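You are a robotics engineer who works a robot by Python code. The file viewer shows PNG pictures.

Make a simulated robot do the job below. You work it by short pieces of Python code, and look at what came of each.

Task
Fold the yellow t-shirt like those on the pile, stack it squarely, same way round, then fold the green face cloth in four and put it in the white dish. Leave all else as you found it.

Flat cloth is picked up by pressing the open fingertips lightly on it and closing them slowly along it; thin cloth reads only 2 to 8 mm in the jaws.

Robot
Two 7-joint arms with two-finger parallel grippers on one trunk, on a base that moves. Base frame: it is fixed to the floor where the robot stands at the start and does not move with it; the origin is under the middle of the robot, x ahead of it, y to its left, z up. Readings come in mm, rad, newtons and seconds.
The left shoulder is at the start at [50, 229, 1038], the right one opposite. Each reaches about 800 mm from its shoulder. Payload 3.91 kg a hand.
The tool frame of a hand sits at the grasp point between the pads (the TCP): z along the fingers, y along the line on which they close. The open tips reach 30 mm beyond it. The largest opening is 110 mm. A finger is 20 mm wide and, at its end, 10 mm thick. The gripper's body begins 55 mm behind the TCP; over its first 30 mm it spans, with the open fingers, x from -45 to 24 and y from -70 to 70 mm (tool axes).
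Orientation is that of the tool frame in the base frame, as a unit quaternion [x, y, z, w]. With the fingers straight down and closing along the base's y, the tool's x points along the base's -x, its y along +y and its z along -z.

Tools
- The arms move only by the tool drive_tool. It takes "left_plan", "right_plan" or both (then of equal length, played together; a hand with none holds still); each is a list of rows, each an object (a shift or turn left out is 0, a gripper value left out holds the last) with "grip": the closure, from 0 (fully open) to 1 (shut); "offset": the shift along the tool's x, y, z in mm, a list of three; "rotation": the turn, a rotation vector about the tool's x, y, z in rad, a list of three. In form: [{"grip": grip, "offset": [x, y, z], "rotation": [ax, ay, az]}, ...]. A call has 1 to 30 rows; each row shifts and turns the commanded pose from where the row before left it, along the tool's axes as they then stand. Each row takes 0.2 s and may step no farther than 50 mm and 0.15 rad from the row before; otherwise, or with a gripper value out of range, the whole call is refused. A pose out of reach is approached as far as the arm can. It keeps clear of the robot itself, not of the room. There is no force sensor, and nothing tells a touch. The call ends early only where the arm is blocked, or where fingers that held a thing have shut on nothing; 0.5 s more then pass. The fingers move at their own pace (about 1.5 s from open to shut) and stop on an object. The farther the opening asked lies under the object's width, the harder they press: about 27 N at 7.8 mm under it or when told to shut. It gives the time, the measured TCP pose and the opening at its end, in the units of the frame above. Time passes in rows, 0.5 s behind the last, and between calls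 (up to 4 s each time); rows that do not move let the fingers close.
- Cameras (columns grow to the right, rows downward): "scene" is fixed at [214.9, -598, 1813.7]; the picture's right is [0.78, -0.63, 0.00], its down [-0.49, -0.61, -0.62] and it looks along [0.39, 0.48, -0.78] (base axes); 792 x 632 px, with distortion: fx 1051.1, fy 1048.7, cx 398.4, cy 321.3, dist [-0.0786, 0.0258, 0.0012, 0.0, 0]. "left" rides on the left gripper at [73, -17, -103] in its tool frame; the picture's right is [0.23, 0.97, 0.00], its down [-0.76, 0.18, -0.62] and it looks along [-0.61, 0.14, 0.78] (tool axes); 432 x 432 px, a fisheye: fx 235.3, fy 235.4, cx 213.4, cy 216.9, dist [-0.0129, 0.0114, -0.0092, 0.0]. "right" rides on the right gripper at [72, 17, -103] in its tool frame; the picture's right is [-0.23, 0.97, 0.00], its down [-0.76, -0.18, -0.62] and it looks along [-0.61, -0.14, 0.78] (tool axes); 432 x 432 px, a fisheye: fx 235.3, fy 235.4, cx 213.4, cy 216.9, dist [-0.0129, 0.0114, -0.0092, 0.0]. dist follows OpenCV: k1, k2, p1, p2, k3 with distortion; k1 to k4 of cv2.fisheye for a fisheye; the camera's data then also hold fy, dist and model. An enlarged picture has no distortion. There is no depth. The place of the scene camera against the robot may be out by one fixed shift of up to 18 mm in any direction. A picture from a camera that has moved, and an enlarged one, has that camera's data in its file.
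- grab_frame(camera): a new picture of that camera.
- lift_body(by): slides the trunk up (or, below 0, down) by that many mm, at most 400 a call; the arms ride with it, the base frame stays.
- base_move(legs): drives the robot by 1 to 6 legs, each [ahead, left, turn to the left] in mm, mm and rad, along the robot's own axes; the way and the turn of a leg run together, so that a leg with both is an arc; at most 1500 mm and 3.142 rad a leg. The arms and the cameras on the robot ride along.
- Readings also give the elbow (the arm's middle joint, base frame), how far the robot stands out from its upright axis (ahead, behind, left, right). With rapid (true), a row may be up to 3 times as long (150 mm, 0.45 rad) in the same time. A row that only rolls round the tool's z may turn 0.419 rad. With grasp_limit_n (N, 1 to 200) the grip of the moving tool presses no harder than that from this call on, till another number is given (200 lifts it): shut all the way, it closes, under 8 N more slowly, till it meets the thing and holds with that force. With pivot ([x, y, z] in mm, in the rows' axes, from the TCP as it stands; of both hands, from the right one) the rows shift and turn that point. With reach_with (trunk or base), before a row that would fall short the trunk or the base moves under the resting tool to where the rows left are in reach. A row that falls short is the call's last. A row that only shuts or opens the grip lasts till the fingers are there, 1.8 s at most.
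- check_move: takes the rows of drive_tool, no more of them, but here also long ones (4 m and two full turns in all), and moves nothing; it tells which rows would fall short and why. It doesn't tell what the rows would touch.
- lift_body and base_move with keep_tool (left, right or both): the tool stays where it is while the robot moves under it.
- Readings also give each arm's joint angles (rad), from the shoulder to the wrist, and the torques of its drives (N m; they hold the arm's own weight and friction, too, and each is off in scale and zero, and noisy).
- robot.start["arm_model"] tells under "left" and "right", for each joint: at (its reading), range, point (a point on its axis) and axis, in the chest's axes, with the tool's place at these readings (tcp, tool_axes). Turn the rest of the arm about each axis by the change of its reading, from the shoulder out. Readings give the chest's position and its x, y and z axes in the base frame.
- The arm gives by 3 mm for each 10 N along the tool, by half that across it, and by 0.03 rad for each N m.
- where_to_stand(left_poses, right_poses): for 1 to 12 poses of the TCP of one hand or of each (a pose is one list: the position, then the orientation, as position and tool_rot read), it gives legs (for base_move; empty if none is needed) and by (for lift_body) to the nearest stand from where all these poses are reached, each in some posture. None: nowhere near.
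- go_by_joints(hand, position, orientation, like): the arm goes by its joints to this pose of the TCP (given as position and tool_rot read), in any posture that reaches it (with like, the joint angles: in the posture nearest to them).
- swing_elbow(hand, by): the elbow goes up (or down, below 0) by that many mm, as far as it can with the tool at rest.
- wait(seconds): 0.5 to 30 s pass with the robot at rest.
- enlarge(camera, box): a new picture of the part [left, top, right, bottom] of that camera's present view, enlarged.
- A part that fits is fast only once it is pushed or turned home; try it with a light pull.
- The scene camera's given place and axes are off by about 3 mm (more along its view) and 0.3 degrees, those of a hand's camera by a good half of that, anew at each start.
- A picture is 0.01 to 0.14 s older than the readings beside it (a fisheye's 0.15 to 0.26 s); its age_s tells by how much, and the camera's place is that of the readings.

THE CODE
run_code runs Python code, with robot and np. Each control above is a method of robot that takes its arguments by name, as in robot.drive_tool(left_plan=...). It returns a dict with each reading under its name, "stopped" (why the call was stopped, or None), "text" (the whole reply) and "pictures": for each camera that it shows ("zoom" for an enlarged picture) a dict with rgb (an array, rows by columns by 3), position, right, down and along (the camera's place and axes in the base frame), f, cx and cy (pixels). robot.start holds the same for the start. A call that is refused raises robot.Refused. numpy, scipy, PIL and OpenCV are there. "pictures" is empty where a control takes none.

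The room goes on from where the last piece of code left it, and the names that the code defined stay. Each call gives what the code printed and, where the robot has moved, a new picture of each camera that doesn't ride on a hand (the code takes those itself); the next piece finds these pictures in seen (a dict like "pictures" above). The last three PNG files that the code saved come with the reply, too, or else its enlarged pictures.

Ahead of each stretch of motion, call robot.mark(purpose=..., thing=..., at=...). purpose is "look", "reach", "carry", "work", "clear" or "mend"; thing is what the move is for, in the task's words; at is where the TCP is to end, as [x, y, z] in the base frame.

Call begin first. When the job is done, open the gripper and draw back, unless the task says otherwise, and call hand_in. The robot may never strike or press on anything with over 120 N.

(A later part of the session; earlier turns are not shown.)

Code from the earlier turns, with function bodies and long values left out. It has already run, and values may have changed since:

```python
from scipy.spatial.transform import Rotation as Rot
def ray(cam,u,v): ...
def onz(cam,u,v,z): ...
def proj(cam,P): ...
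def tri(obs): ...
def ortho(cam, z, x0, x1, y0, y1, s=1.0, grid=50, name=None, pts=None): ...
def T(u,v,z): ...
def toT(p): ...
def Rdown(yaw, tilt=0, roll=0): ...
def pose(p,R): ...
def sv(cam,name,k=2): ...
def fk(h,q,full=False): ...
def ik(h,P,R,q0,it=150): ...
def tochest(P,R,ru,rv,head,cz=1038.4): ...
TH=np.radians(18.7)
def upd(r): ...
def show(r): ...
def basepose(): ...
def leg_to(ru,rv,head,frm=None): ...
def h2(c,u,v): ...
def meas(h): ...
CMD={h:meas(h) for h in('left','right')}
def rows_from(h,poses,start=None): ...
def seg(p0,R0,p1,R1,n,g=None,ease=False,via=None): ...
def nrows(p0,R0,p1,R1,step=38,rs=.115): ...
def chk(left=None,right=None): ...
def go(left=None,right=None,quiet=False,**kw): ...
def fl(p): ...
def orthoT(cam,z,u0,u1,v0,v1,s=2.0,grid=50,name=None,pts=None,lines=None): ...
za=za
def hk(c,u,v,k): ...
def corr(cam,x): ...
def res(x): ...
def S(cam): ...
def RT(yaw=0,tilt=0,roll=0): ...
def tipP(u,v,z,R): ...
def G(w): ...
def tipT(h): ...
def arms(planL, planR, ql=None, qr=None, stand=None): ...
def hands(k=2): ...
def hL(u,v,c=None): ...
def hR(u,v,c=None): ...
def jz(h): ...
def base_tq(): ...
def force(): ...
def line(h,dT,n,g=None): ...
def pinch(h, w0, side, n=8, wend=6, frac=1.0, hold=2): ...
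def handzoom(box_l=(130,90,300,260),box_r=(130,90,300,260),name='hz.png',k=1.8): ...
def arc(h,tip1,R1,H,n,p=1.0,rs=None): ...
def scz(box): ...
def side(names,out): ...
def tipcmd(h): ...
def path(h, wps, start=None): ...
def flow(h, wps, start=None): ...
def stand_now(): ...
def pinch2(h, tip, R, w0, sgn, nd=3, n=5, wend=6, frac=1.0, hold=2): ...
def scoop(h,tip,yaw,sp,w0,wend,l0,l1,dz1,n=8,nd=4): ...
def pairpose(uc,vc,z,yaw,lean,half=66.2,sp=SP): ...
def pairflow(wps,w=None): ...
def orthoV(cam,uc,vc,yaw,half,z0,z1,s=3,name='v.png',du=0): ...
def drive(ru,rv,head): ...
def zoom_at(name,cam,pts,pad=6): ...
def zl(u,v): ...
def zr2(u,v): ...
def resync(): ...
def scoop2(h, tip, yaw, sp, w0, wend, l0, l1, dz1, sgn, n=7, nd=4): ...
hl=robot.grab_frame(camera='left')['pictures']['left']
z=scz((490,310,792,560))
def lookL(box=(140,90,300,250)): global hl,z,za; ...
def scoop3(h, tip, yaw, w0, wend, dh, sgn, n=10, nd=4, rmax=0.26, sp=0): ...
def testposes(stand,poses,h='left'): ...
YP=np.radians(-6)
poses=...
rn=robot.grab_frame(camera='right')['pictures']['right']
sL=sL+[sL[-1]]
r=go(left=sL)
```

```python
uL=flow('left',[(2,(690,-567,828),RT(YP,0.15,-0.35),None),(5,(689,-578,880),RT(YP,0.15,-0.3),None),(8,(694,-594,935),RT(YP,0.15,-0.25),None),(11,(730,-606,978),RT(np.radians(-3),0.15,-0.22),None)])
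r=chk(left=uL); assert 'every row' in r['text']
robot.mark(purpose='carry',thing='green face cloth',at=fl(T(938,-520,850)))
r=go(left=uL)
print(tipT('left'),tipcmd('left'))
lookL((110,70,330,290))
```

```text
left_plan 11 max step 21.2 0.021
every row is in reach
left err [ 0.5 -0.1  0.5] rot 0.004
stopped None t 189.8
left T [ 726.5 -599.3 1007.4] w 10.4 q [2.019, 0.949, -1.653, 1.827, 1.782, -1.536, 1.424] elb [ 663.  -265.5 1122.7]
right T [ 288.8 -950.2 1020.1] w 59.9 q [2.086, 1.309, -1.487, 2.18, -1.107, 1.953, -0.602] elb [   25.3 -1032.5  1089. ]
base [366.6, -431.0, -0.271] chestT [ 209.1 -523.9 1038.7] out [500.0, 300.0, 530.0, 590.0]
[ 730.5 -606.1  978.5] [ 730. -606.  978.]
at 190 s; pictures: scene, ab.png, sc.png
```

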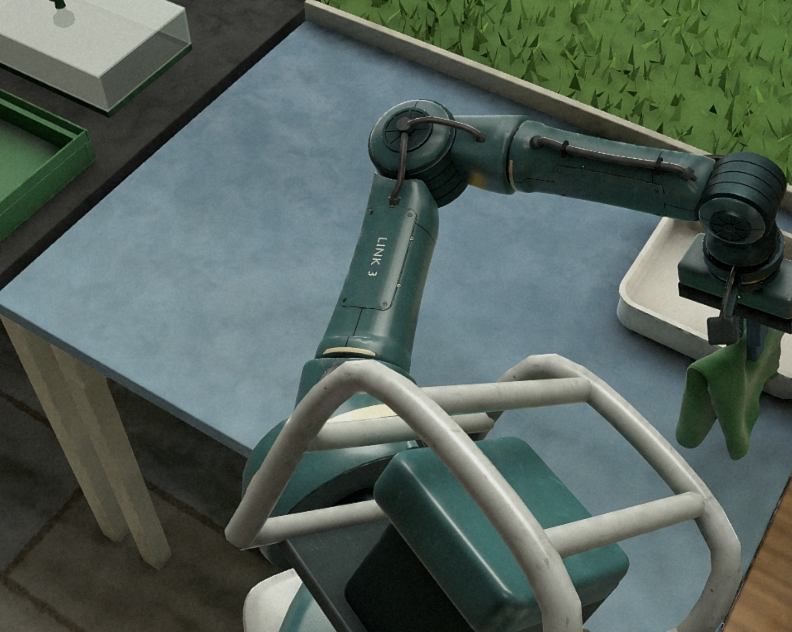

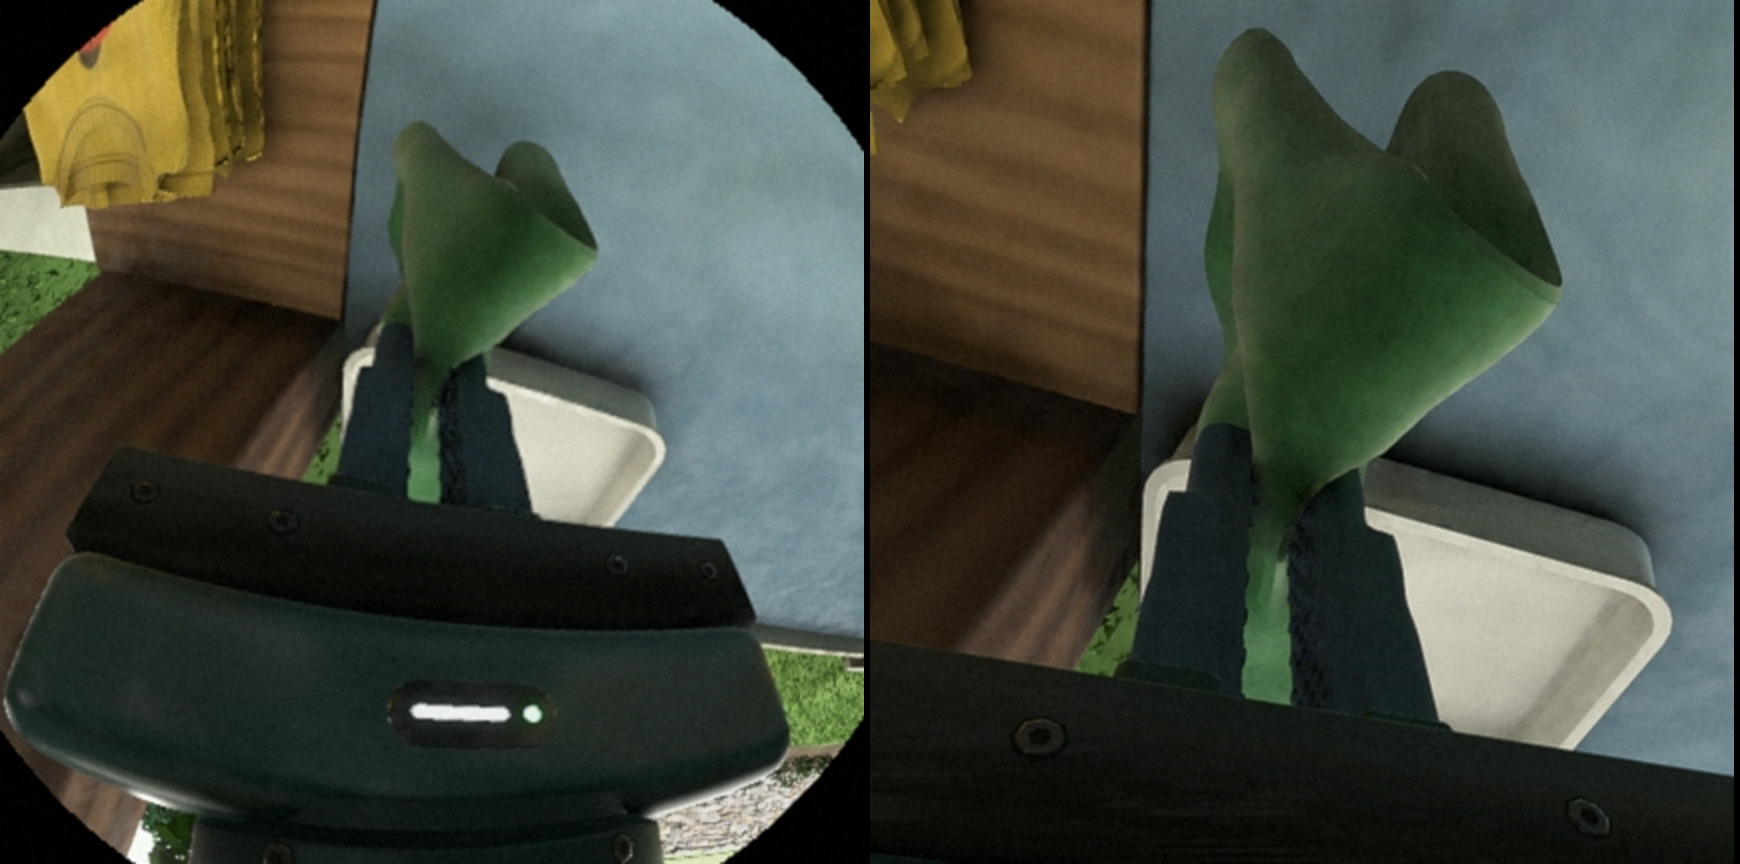

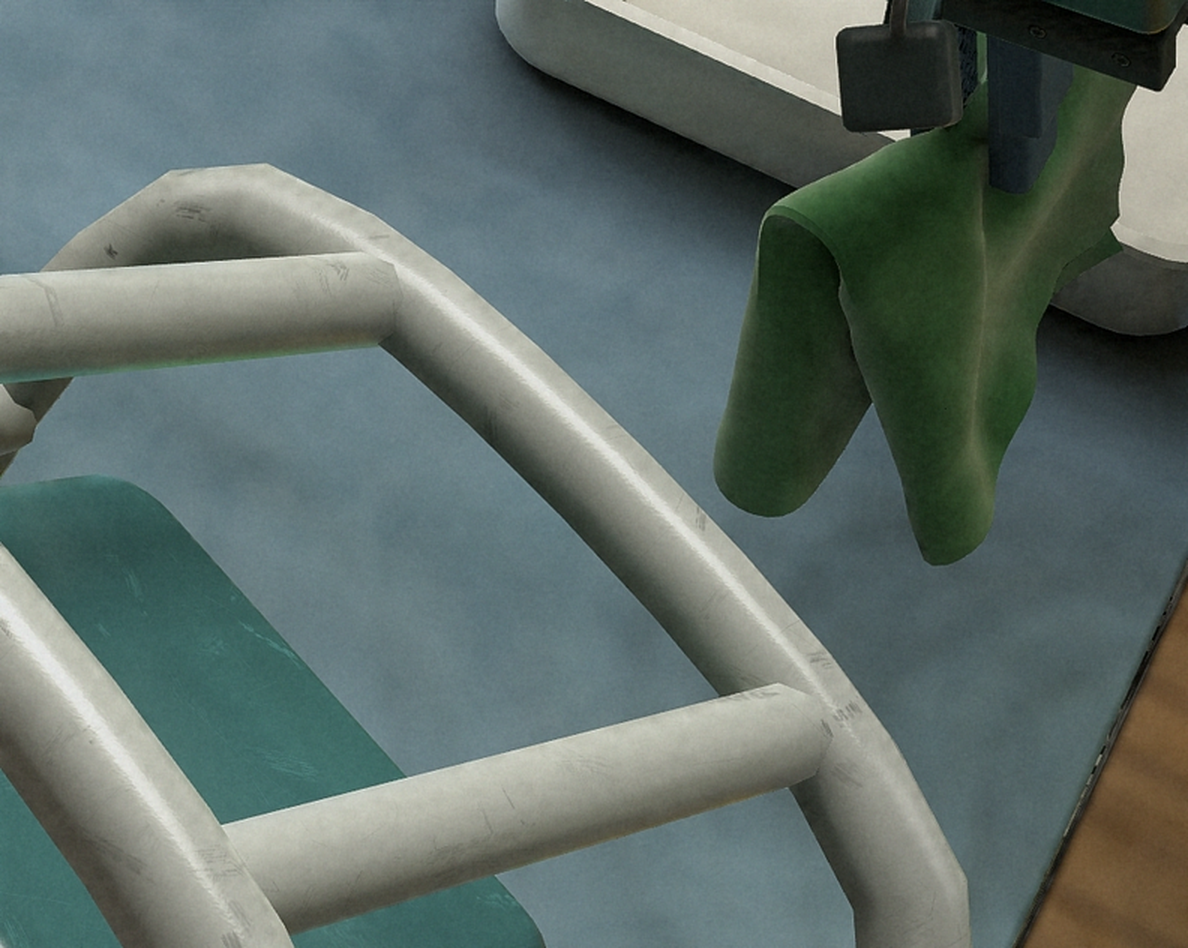

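```python
p,e=tri([hk(z,940,562,1.5),hk(za,1255-870,30,2)]); print('top leaf',toT(p).round(1),e)
p,e=tri([hk(z,770,514,1.5),hk(za,1450-870,72,2)]); print('bottom leaf',toT(p).round(1),e)
p,e=tri([hk(z,772,208,1.5),hk(za,1558-870,290,2)]); print('fold near end',toT(p).round(1),e)
orthoT(hl,843,780,1080,-720,-400,s=2.6,grid=20,name='a.png')
orthoT(S(robot.grab_frame(camera='scene')['pictures']['scene']),843,780,1080,-720,-400,s=2.6,grid=20,name='b.png')
side(['a.png','b.png'],'o.png')
```

```text
top leaf [ 674.5 -645.2  873.1] [0.3, 0.3]
bottom leaf [ 677.4 -596.5  853.1] [1.8, 1.8]
fold near end [ 682.9 -567.4  974.6] [1.4, 1.4]
at 191 s; pictures: o.png
```

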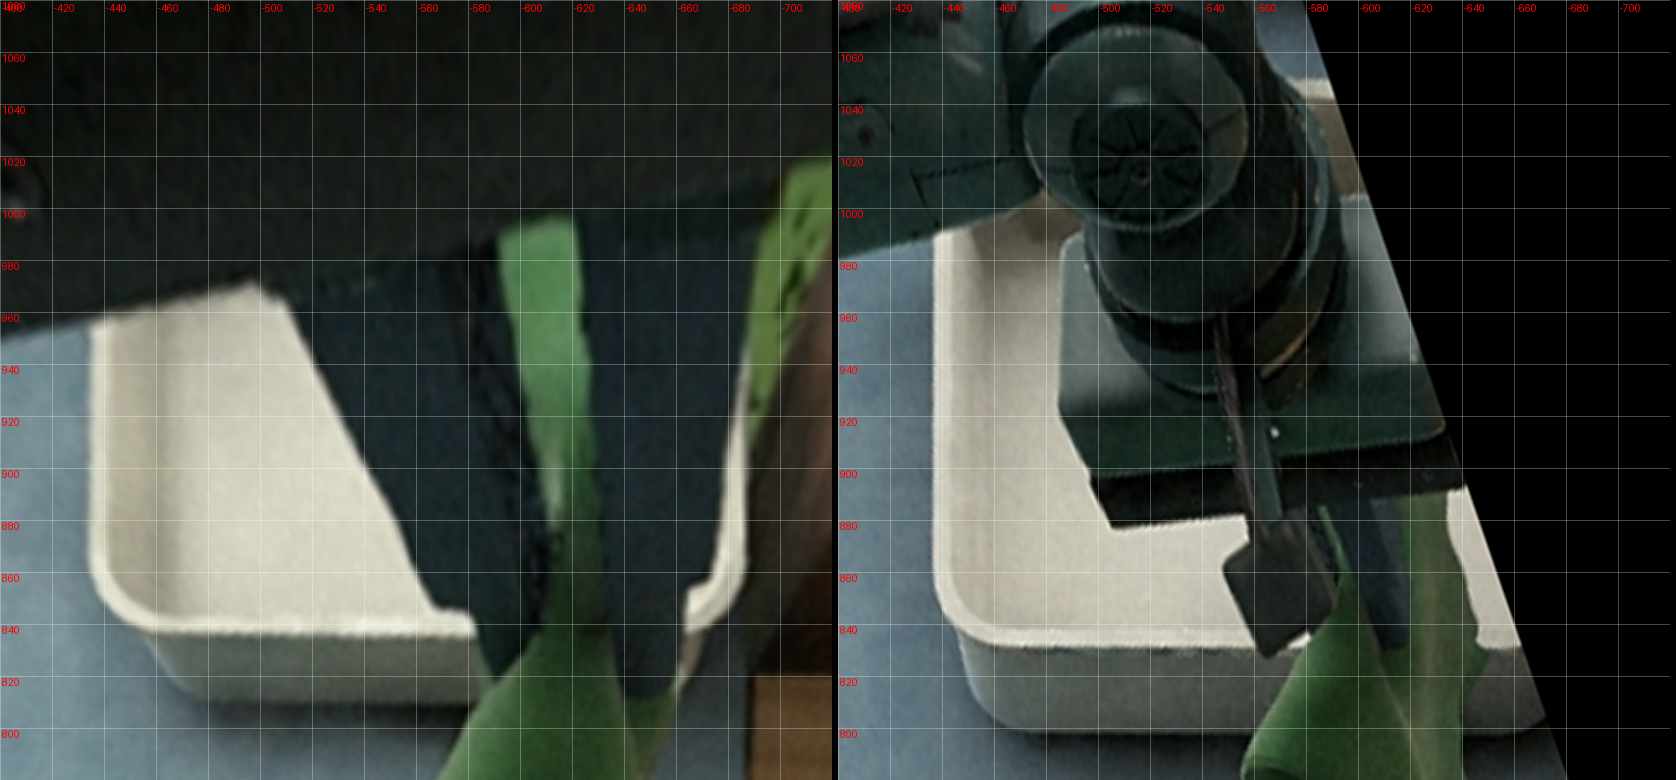

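```python
cL=flow('left',[(3,(790,-605,1000),RT(np.radians(-2),0.15,-0.3),None),(7,(885,-602,1002),RT(0,0.15,-0.38),None),(10,(932,-601,985),RT(0,0.15,-0.43),None),(13,(940,-601,942),RT(0,0.15,-0.46),None)])
RF=RT(0,0.15,-0.5)
dL=flow('left',[(2,(940,-590,920),RT(0,0.15,-0.48),None),(4,(940,-568,900),RF,None),(6,(940,-544,876),RF,None),(8,(940,-524,850),RF,None),(10,(940,-511,827),RF,None)],start=cL[-1][:2])
r=chk(left=cL+dL); assert 'every row' in r['text']
r=go(left=cL)
print(tipT('left'),tipcmd('left'))
hl=robot.grab_frame(camera='left')['pictures']['left']
za=robot.enlarge(camera='left',box=[100,30,330,260])['pictures']['zoom']
z=scz((592,170,792,400))
sv(hl,'a.png',2); sv(za,'b.png',2); side(['a.png','b.png'],'ab.png'); sv(z,'sc.png',1.3)
```

```text
left_plan 23 max step 25.5 0.026
every row is in reach
left err [-0.1 -0.6 -0.4] rot 0.002
stopped None t 193.6
left T [ 935.9 -588.3  968.2] w 10.0 q [1.768, 0.817, -1.59, 0.977, 1.848, -1.328, 0.723] elb [ 683.1 -314.6 1083.1]
right T [ 288.7 -950.3 1020. ] w 59.9 q [2.086, 1.309, -1.487, 2.178, -1.107, 1.953, -0.602] elb [   25.3 -1032.5  1089. ]
base [366.6, -431.0, -0.271] chestT [ 209.1 -524.  1038.7] out [660.0, 300.0, 500.0, 590.0]
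[ 939.9 -601.6  941.6] [ 940. -601.  942.]
at 194 s; pictures: scene, ab.png, sc.png
```

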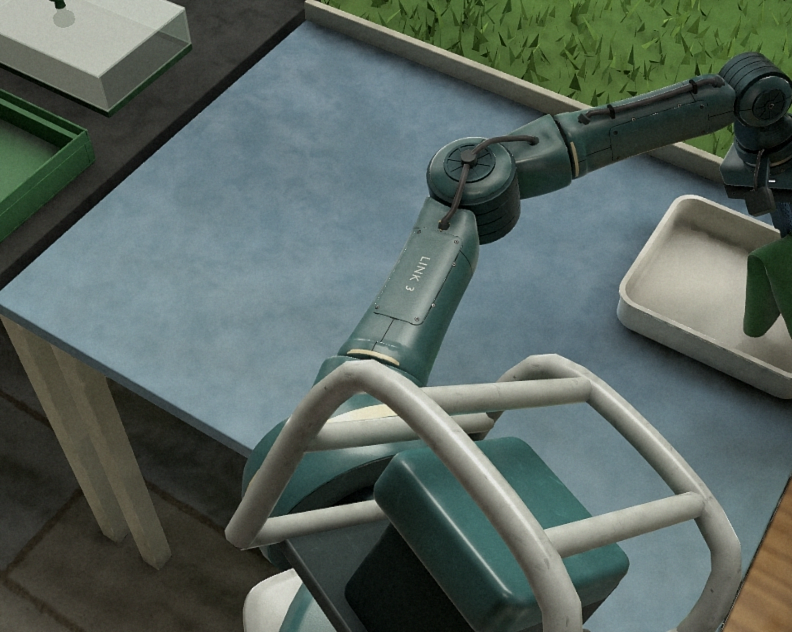

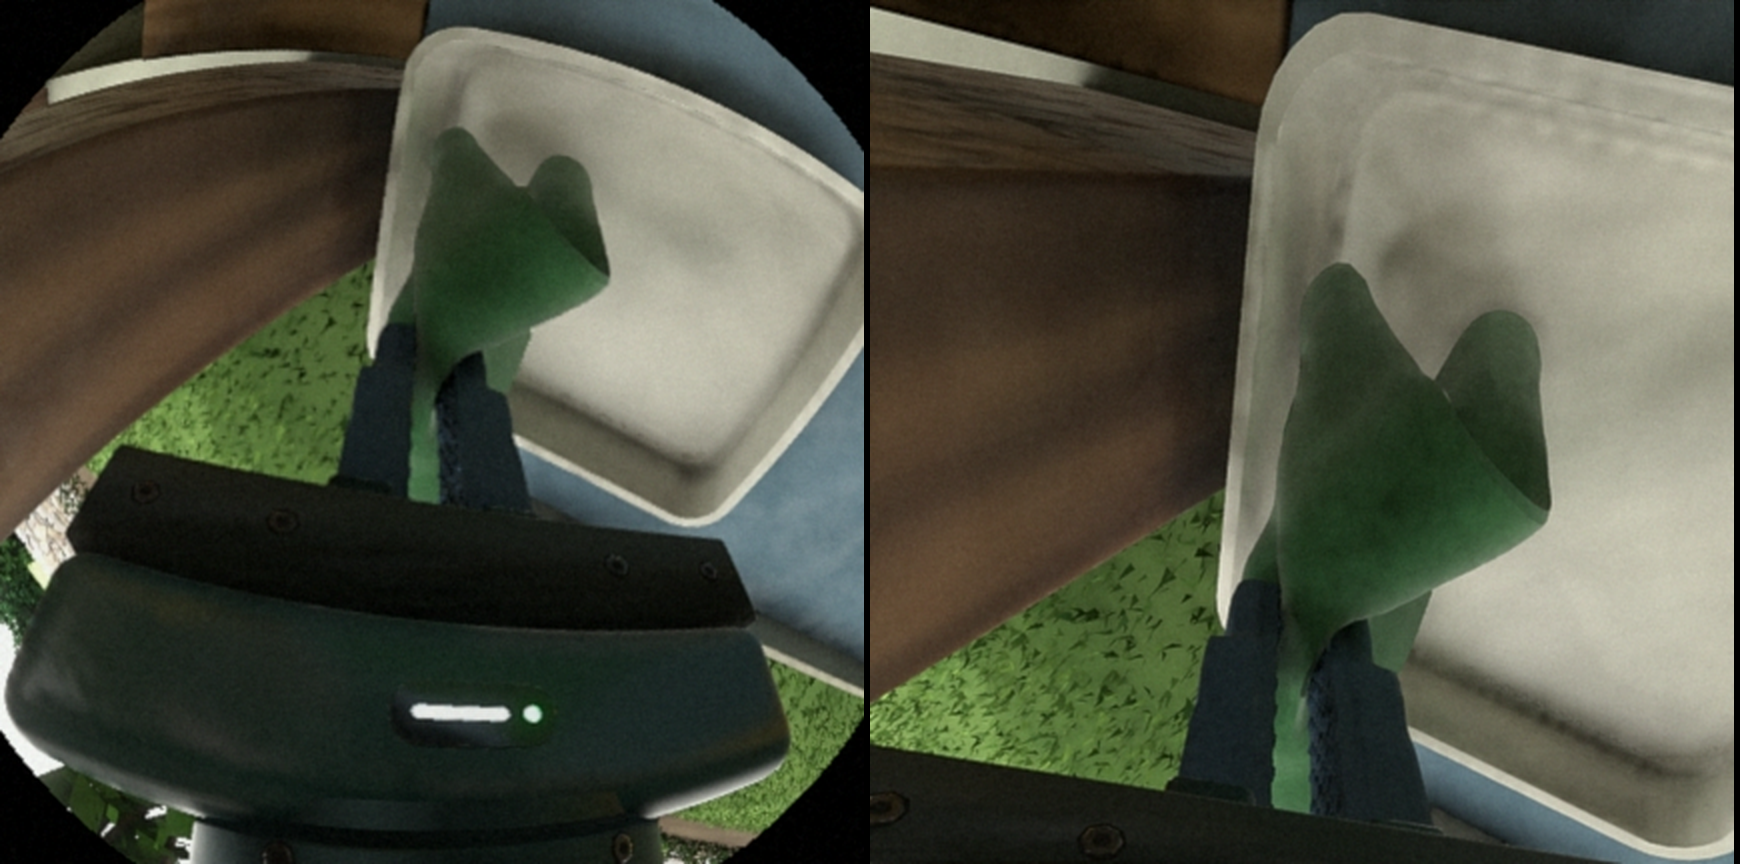

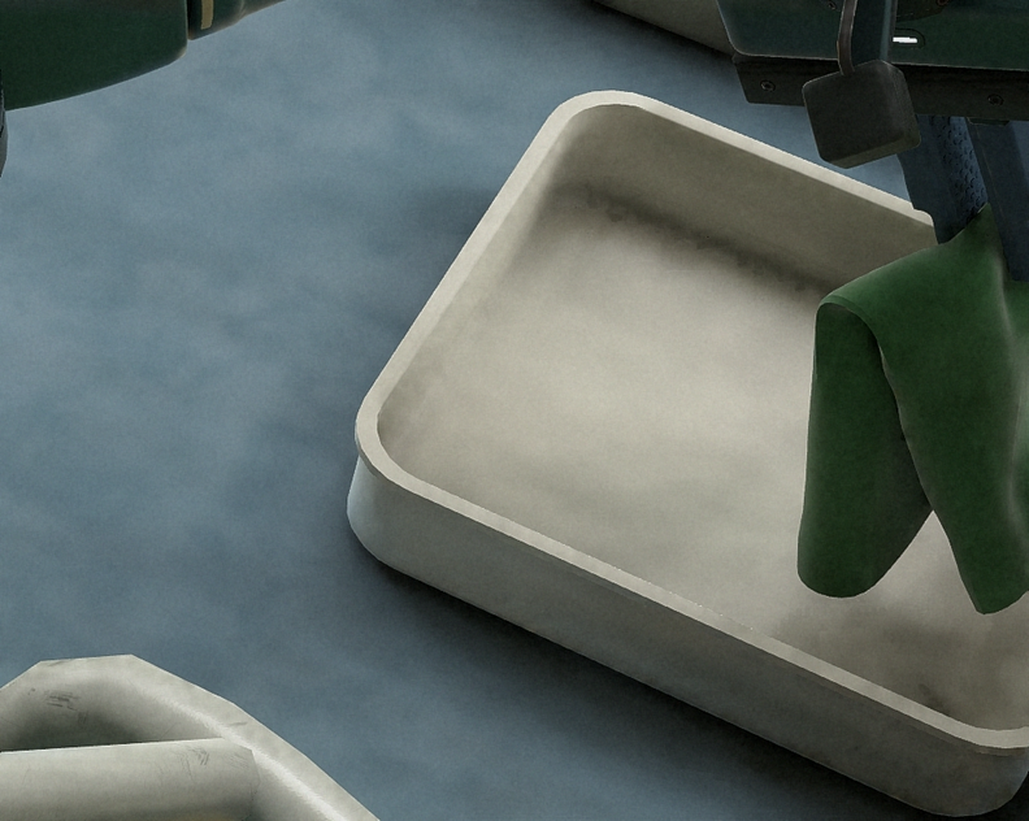

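```python
p,e=tri([hk(z,990,610,1.3),hk(za,1338-870,267,2)]); print('top leaf',toT(p).round(1),e)
p,e=tri([hk(z,835,593,1.3),hk(za,1500-870,314,2)]); print('bottom leaf',toT(p).round(1),e)
dL=flow('left',[(2,(940,-590,922),RT(0,0.15,-0.48),None),(4,(940,-566,903),RF,None),(6,(940,-541,879),RF,None),(8,(940,-522,852),RF,None),(10,(940,-511,827),RF,None)])
r=chk(left=dL); assert 'every row' in r['text']
r=go(left=dL[:6])
def lookD(box=(100,30,330,260)):
    global hl,za,z
    hl=robot.grab_frame(camera='left')['pictures']['left']
    za=robot.enlarge(camera='left',box=list(box))['pictures']['zoom']
    z=scz((592,170,792,400))
    sv(hl,'a.png',2); sv(za,'b.png',2); side(['a.png','b.png'],'ab.png'); sv(z,'sc.png',1.3)
lookD()
```

```text
top leaf [ 885.2 -648.8  842.9] [0.9, 0.9]
bottom leaf [ 889.  -601.3  815.5] [1.5, 1.5]
left_plan 10 max step 17.4 0.01
every row is in reach
left err [0.4 0.1 0. ] rot 0.006
stopped None t 196.3
left T [ 936.5 -526.5  905. ] w 10.0 q [1.641, 1.019, -1.587, 1.126, 1.894, -1.199, 0.614] elb [ 670.6 -255.6 1052.9]
right T [ 288.8 -950.2 1020. ] w 59.9 q [2.082, 1.311, -1.489, 2.182, -1.11, 1.95, -0.604] elb [   24.  -1032.3  1090. ]
base [366.6, -431.0, -0.271] chestT [ 209.2 -523.7 1040.5] out [630.0, 300.0, 540.0, 590.0]
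at 196 s; pictures: scene, ab.png, sc.png
```

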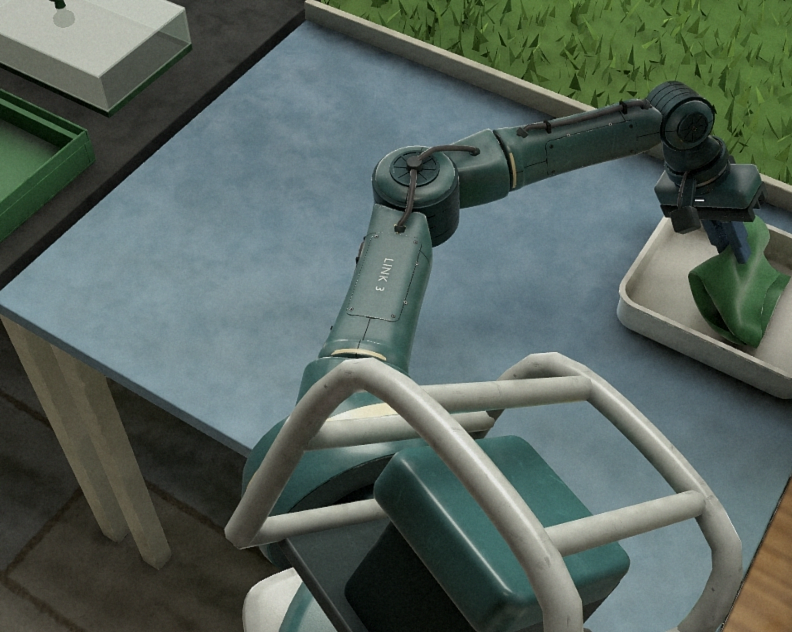

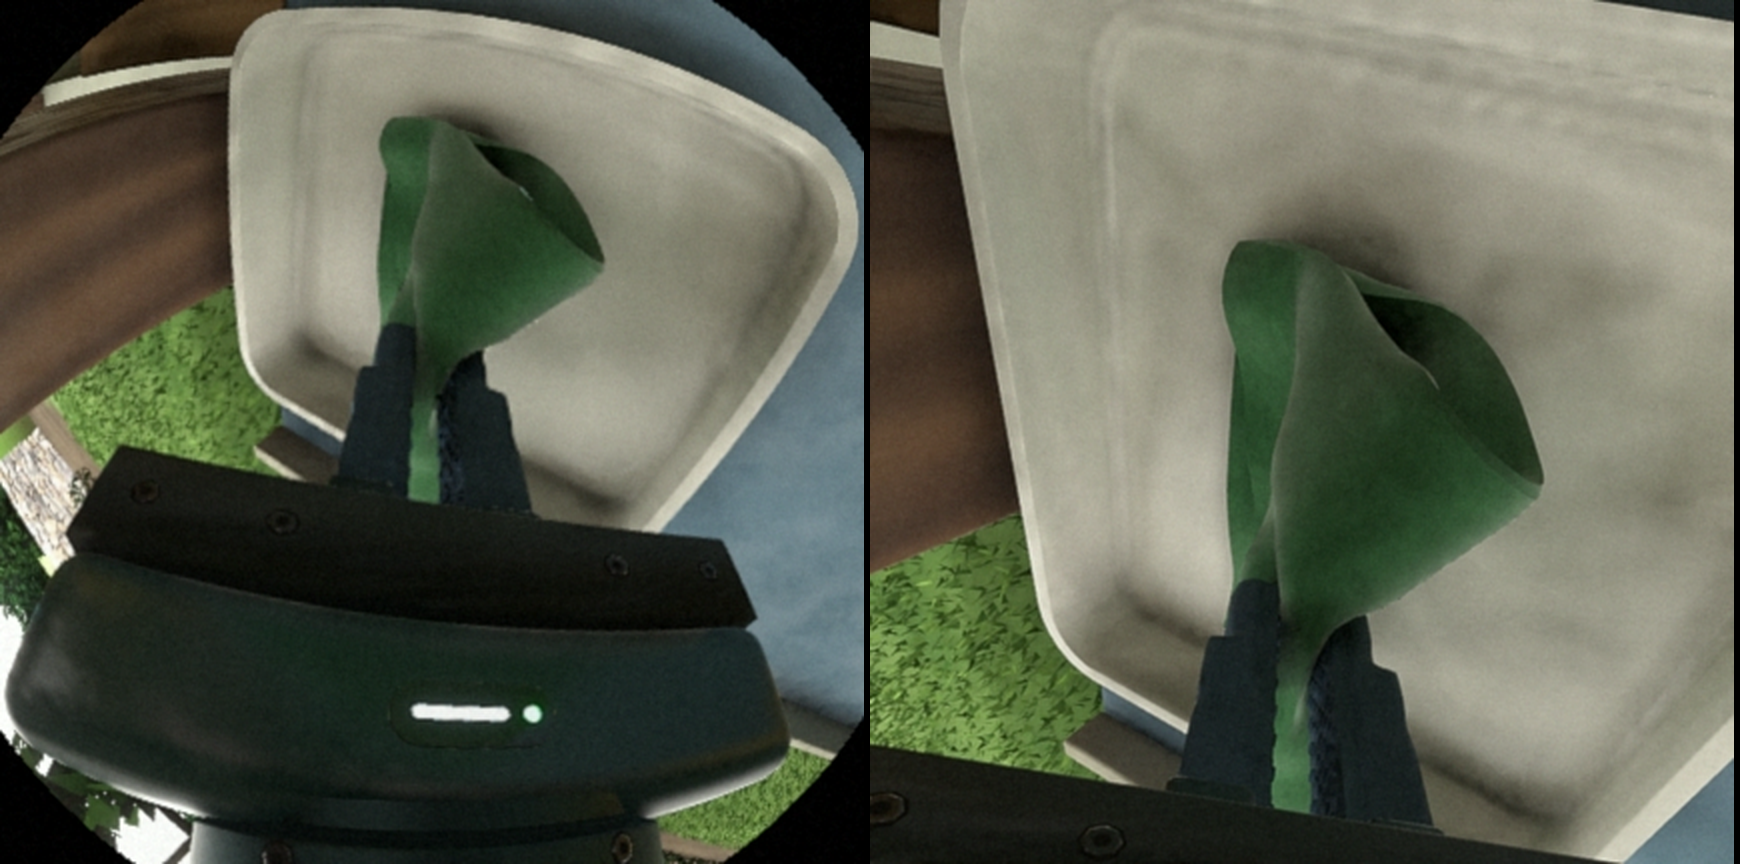

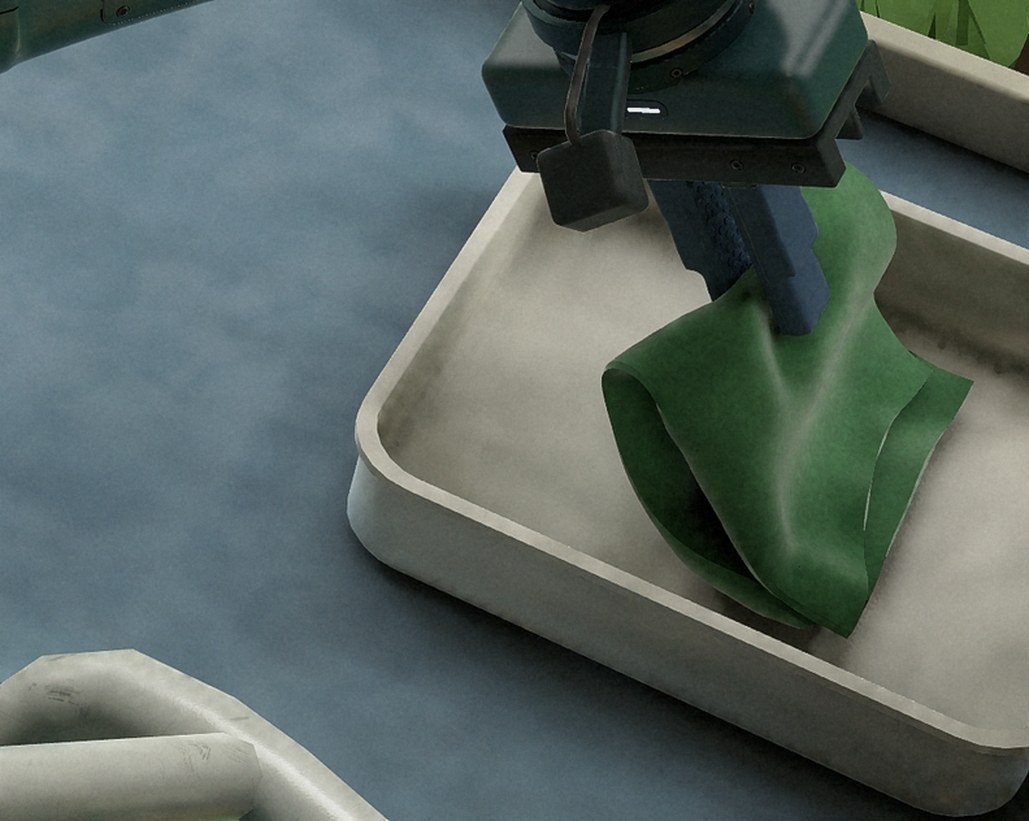

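```python
d2=flow('left',[(2,(940,-521,852),RF,None),(4,(940,-509,828),RF,None)])
r=chk(left=d2); assert 'every row' in r['text']
r=go(left=d2)
print(tipT('left'))
lookD((70,30,330,290))
orthoT(z,815,820,1080,-720,-400,s=2.6,grid=20,name='a.png'); orthoT(hl,815,820,1080,-720,-400,s=2.6,grid=20,name='b.png'); side(['a.png','b.png'],'o.png')
```

```text
left_plan 4 max step 17.8 0.0
every row is in reach
left err [0.1 0.  0. ] rot 0.004
stopped None t 197.7
left T [ 936.2 -494.6  854. ] w 10.0 q [1.525, 1.091, -1.574, 1.15, 1.911, -1.115, 0.531] elb [ 662.7 -234.9 1033. ]
right T [ 288.7 -950.3 1020. ] w 59.9 q [2.082, 1.311, -1.489, 2.183, -1.11, 1.95, -0.604] elb [   24.  -1032.3  1090. ]
base [366.6, -431.0, -0.271] chestT [ 209.1 -523.9 1040.5] out [610.0, 300.0, 550.0, 590.0]
[ 940.1 -509.   828. ]
at 198 s; pictures: scene, ab.png, sc.png, o.png
```

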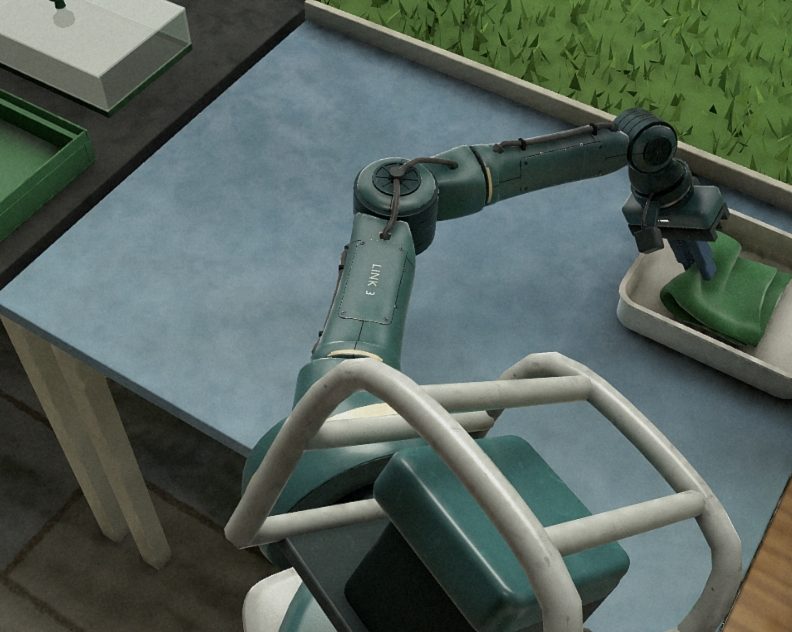

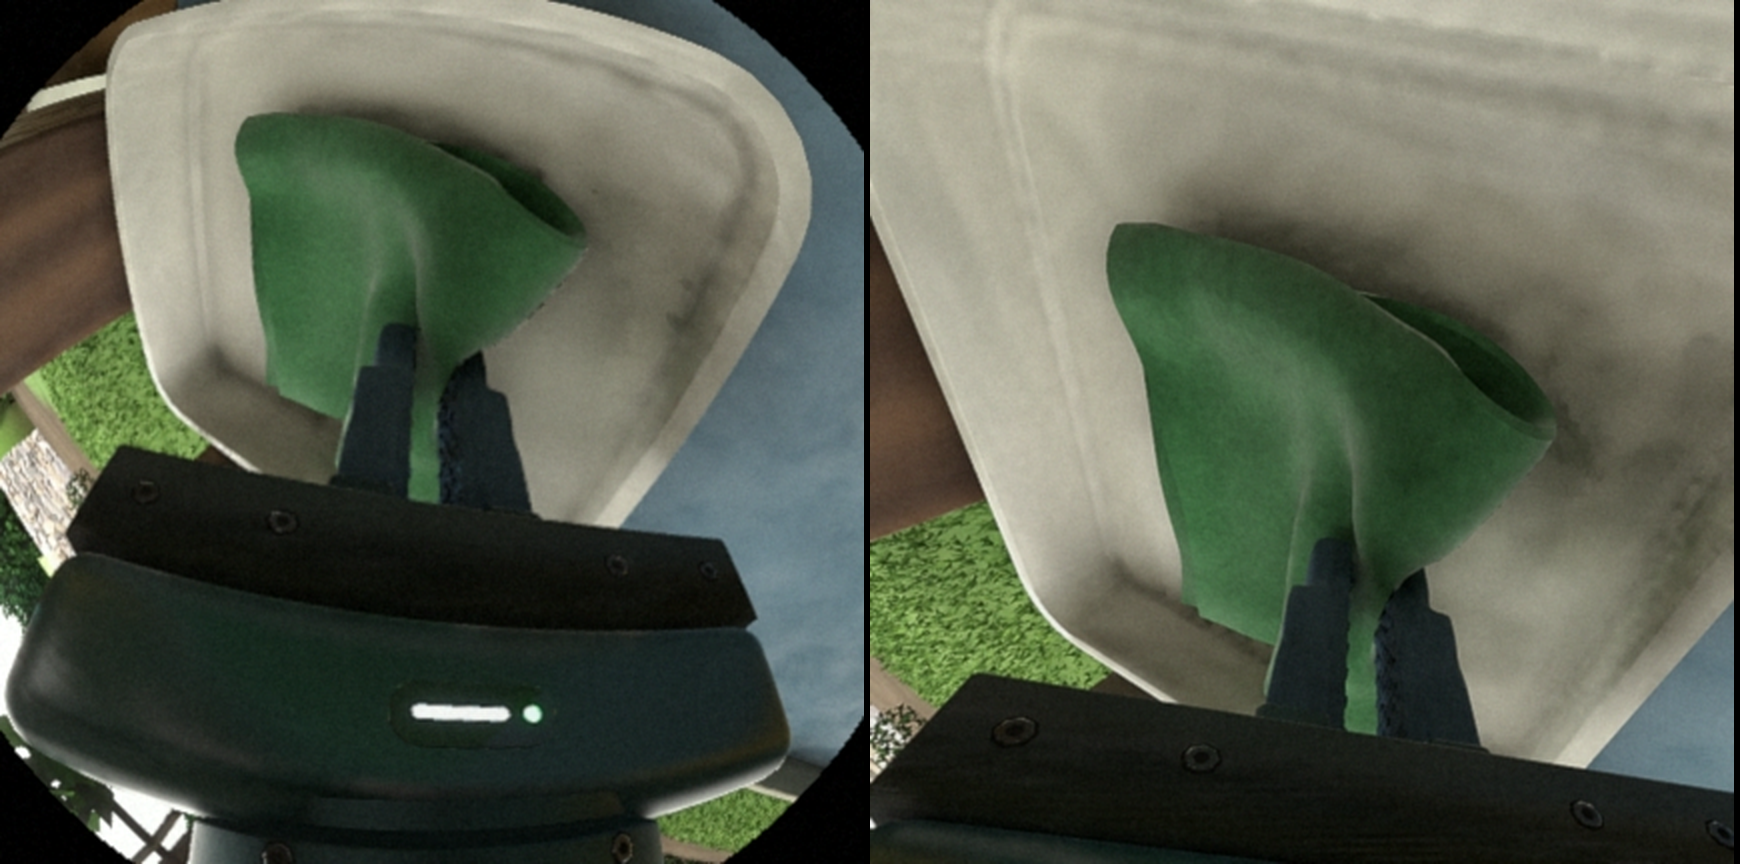

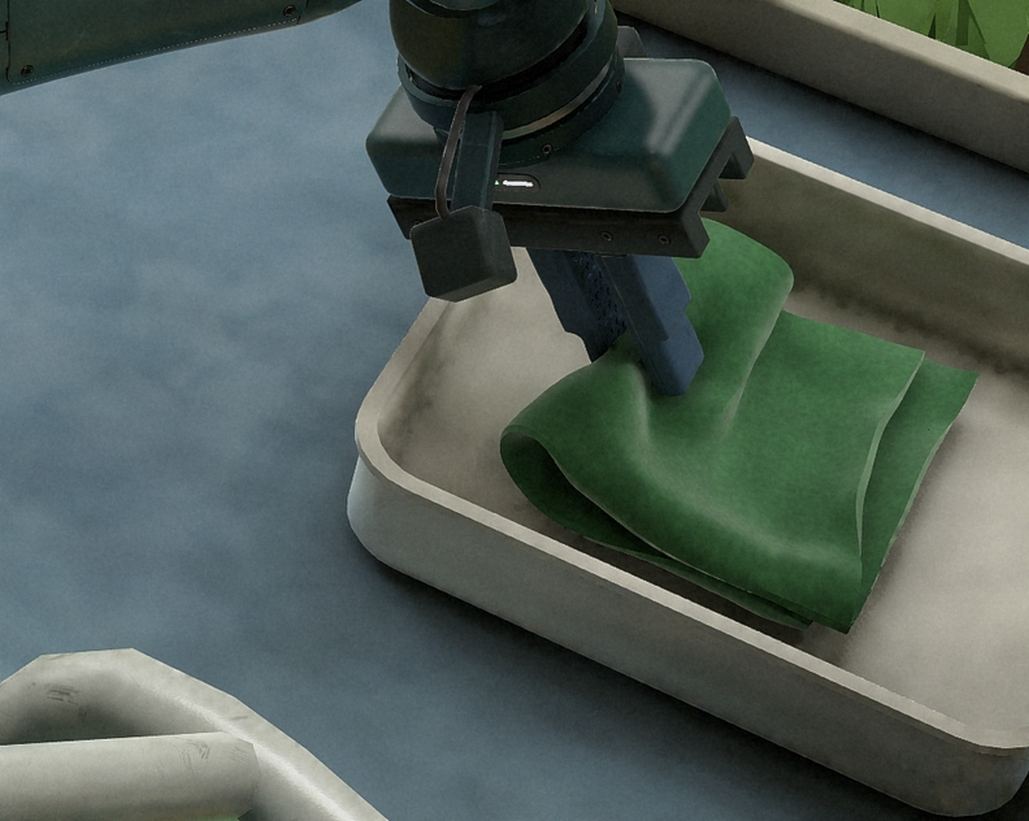

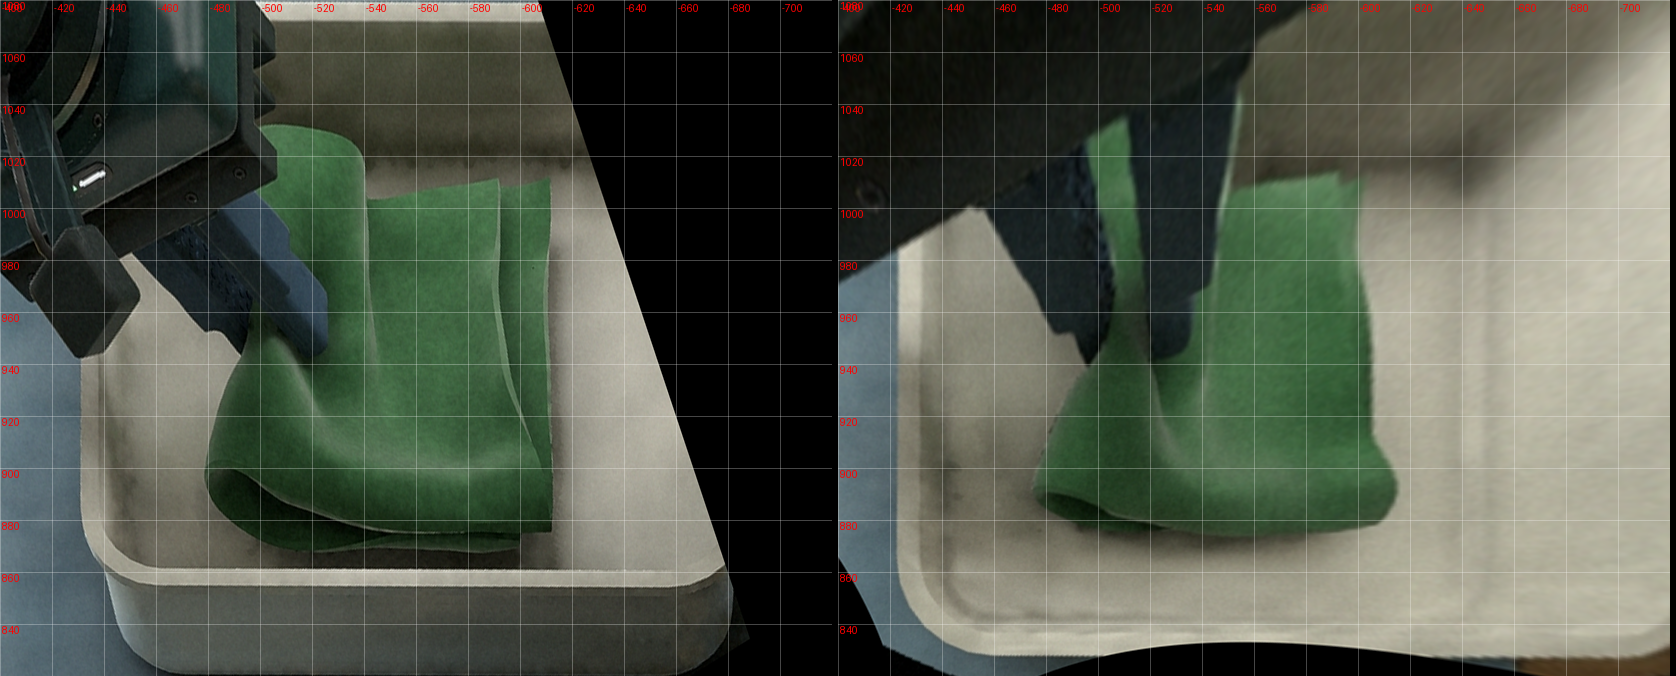

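```python
R45=RT(0,0.15,-0.45)
oL=flow('left',[(2,(940,-495,828),R45,None),(3,(940,-496,830),R45,17),(4,(940,-497,832),RT(0,0.15,-0.43),24),(5,(940,-497,835),RT(0,0.15,-0.41),31),(7,(939,-486,856),RT(0,0.15,-0.38),38),(9,(935,-472,890),RT(0,0.15,-0.33),50),(12,(915,-460,955),RT(0,0.15,-0.25),70)])
r=chk(left=oL); assert 'every row' in r['text']
r=go(left=oL[:2],quiet=True) if False else None
robot.mark(purpose='clear',thing='green face cloth',at=fl(oL[-1][0]))
r=go(left=oL)
lookD((40,30,300,290))
orthoT(z,818,820,1080,-720,-400,s=2.6,grid=20,name='a.png'); orthoT(hl,818,820,1080,-720,-400,s=2.6,grid=20,name='b.png'); side(['a.png','b.png'],'o.png')
```

```text
left_plan 12 max step 25.4 0.027
every row is in reach
left err [ 0.2 -0.5 -0.4] rot 0.003
stopped None t 200.6
left T [ 910.9 -453.1  983.3] w 70.3 q [1.874, 1.108, -1.606, 1.239, 1.707, -1.557, 0.728] elb [ 654.7 -227.1 1084.9]
right T [ 288.8 -950.3 1019.9] w 59.9 q [2.087, 1.309, -1.492, 2.18, -1.105, 1.951, -0.602] elb [   25.4 -1032.8  1088.9]
base [366.5, -431.0, -0.271] chestT [ 209.2 -524.  1038.7] out [580.0, 300.0, 550.0, 590.0]
at 201 s; pictures: scene, ab.png, sc.png, o.png
```

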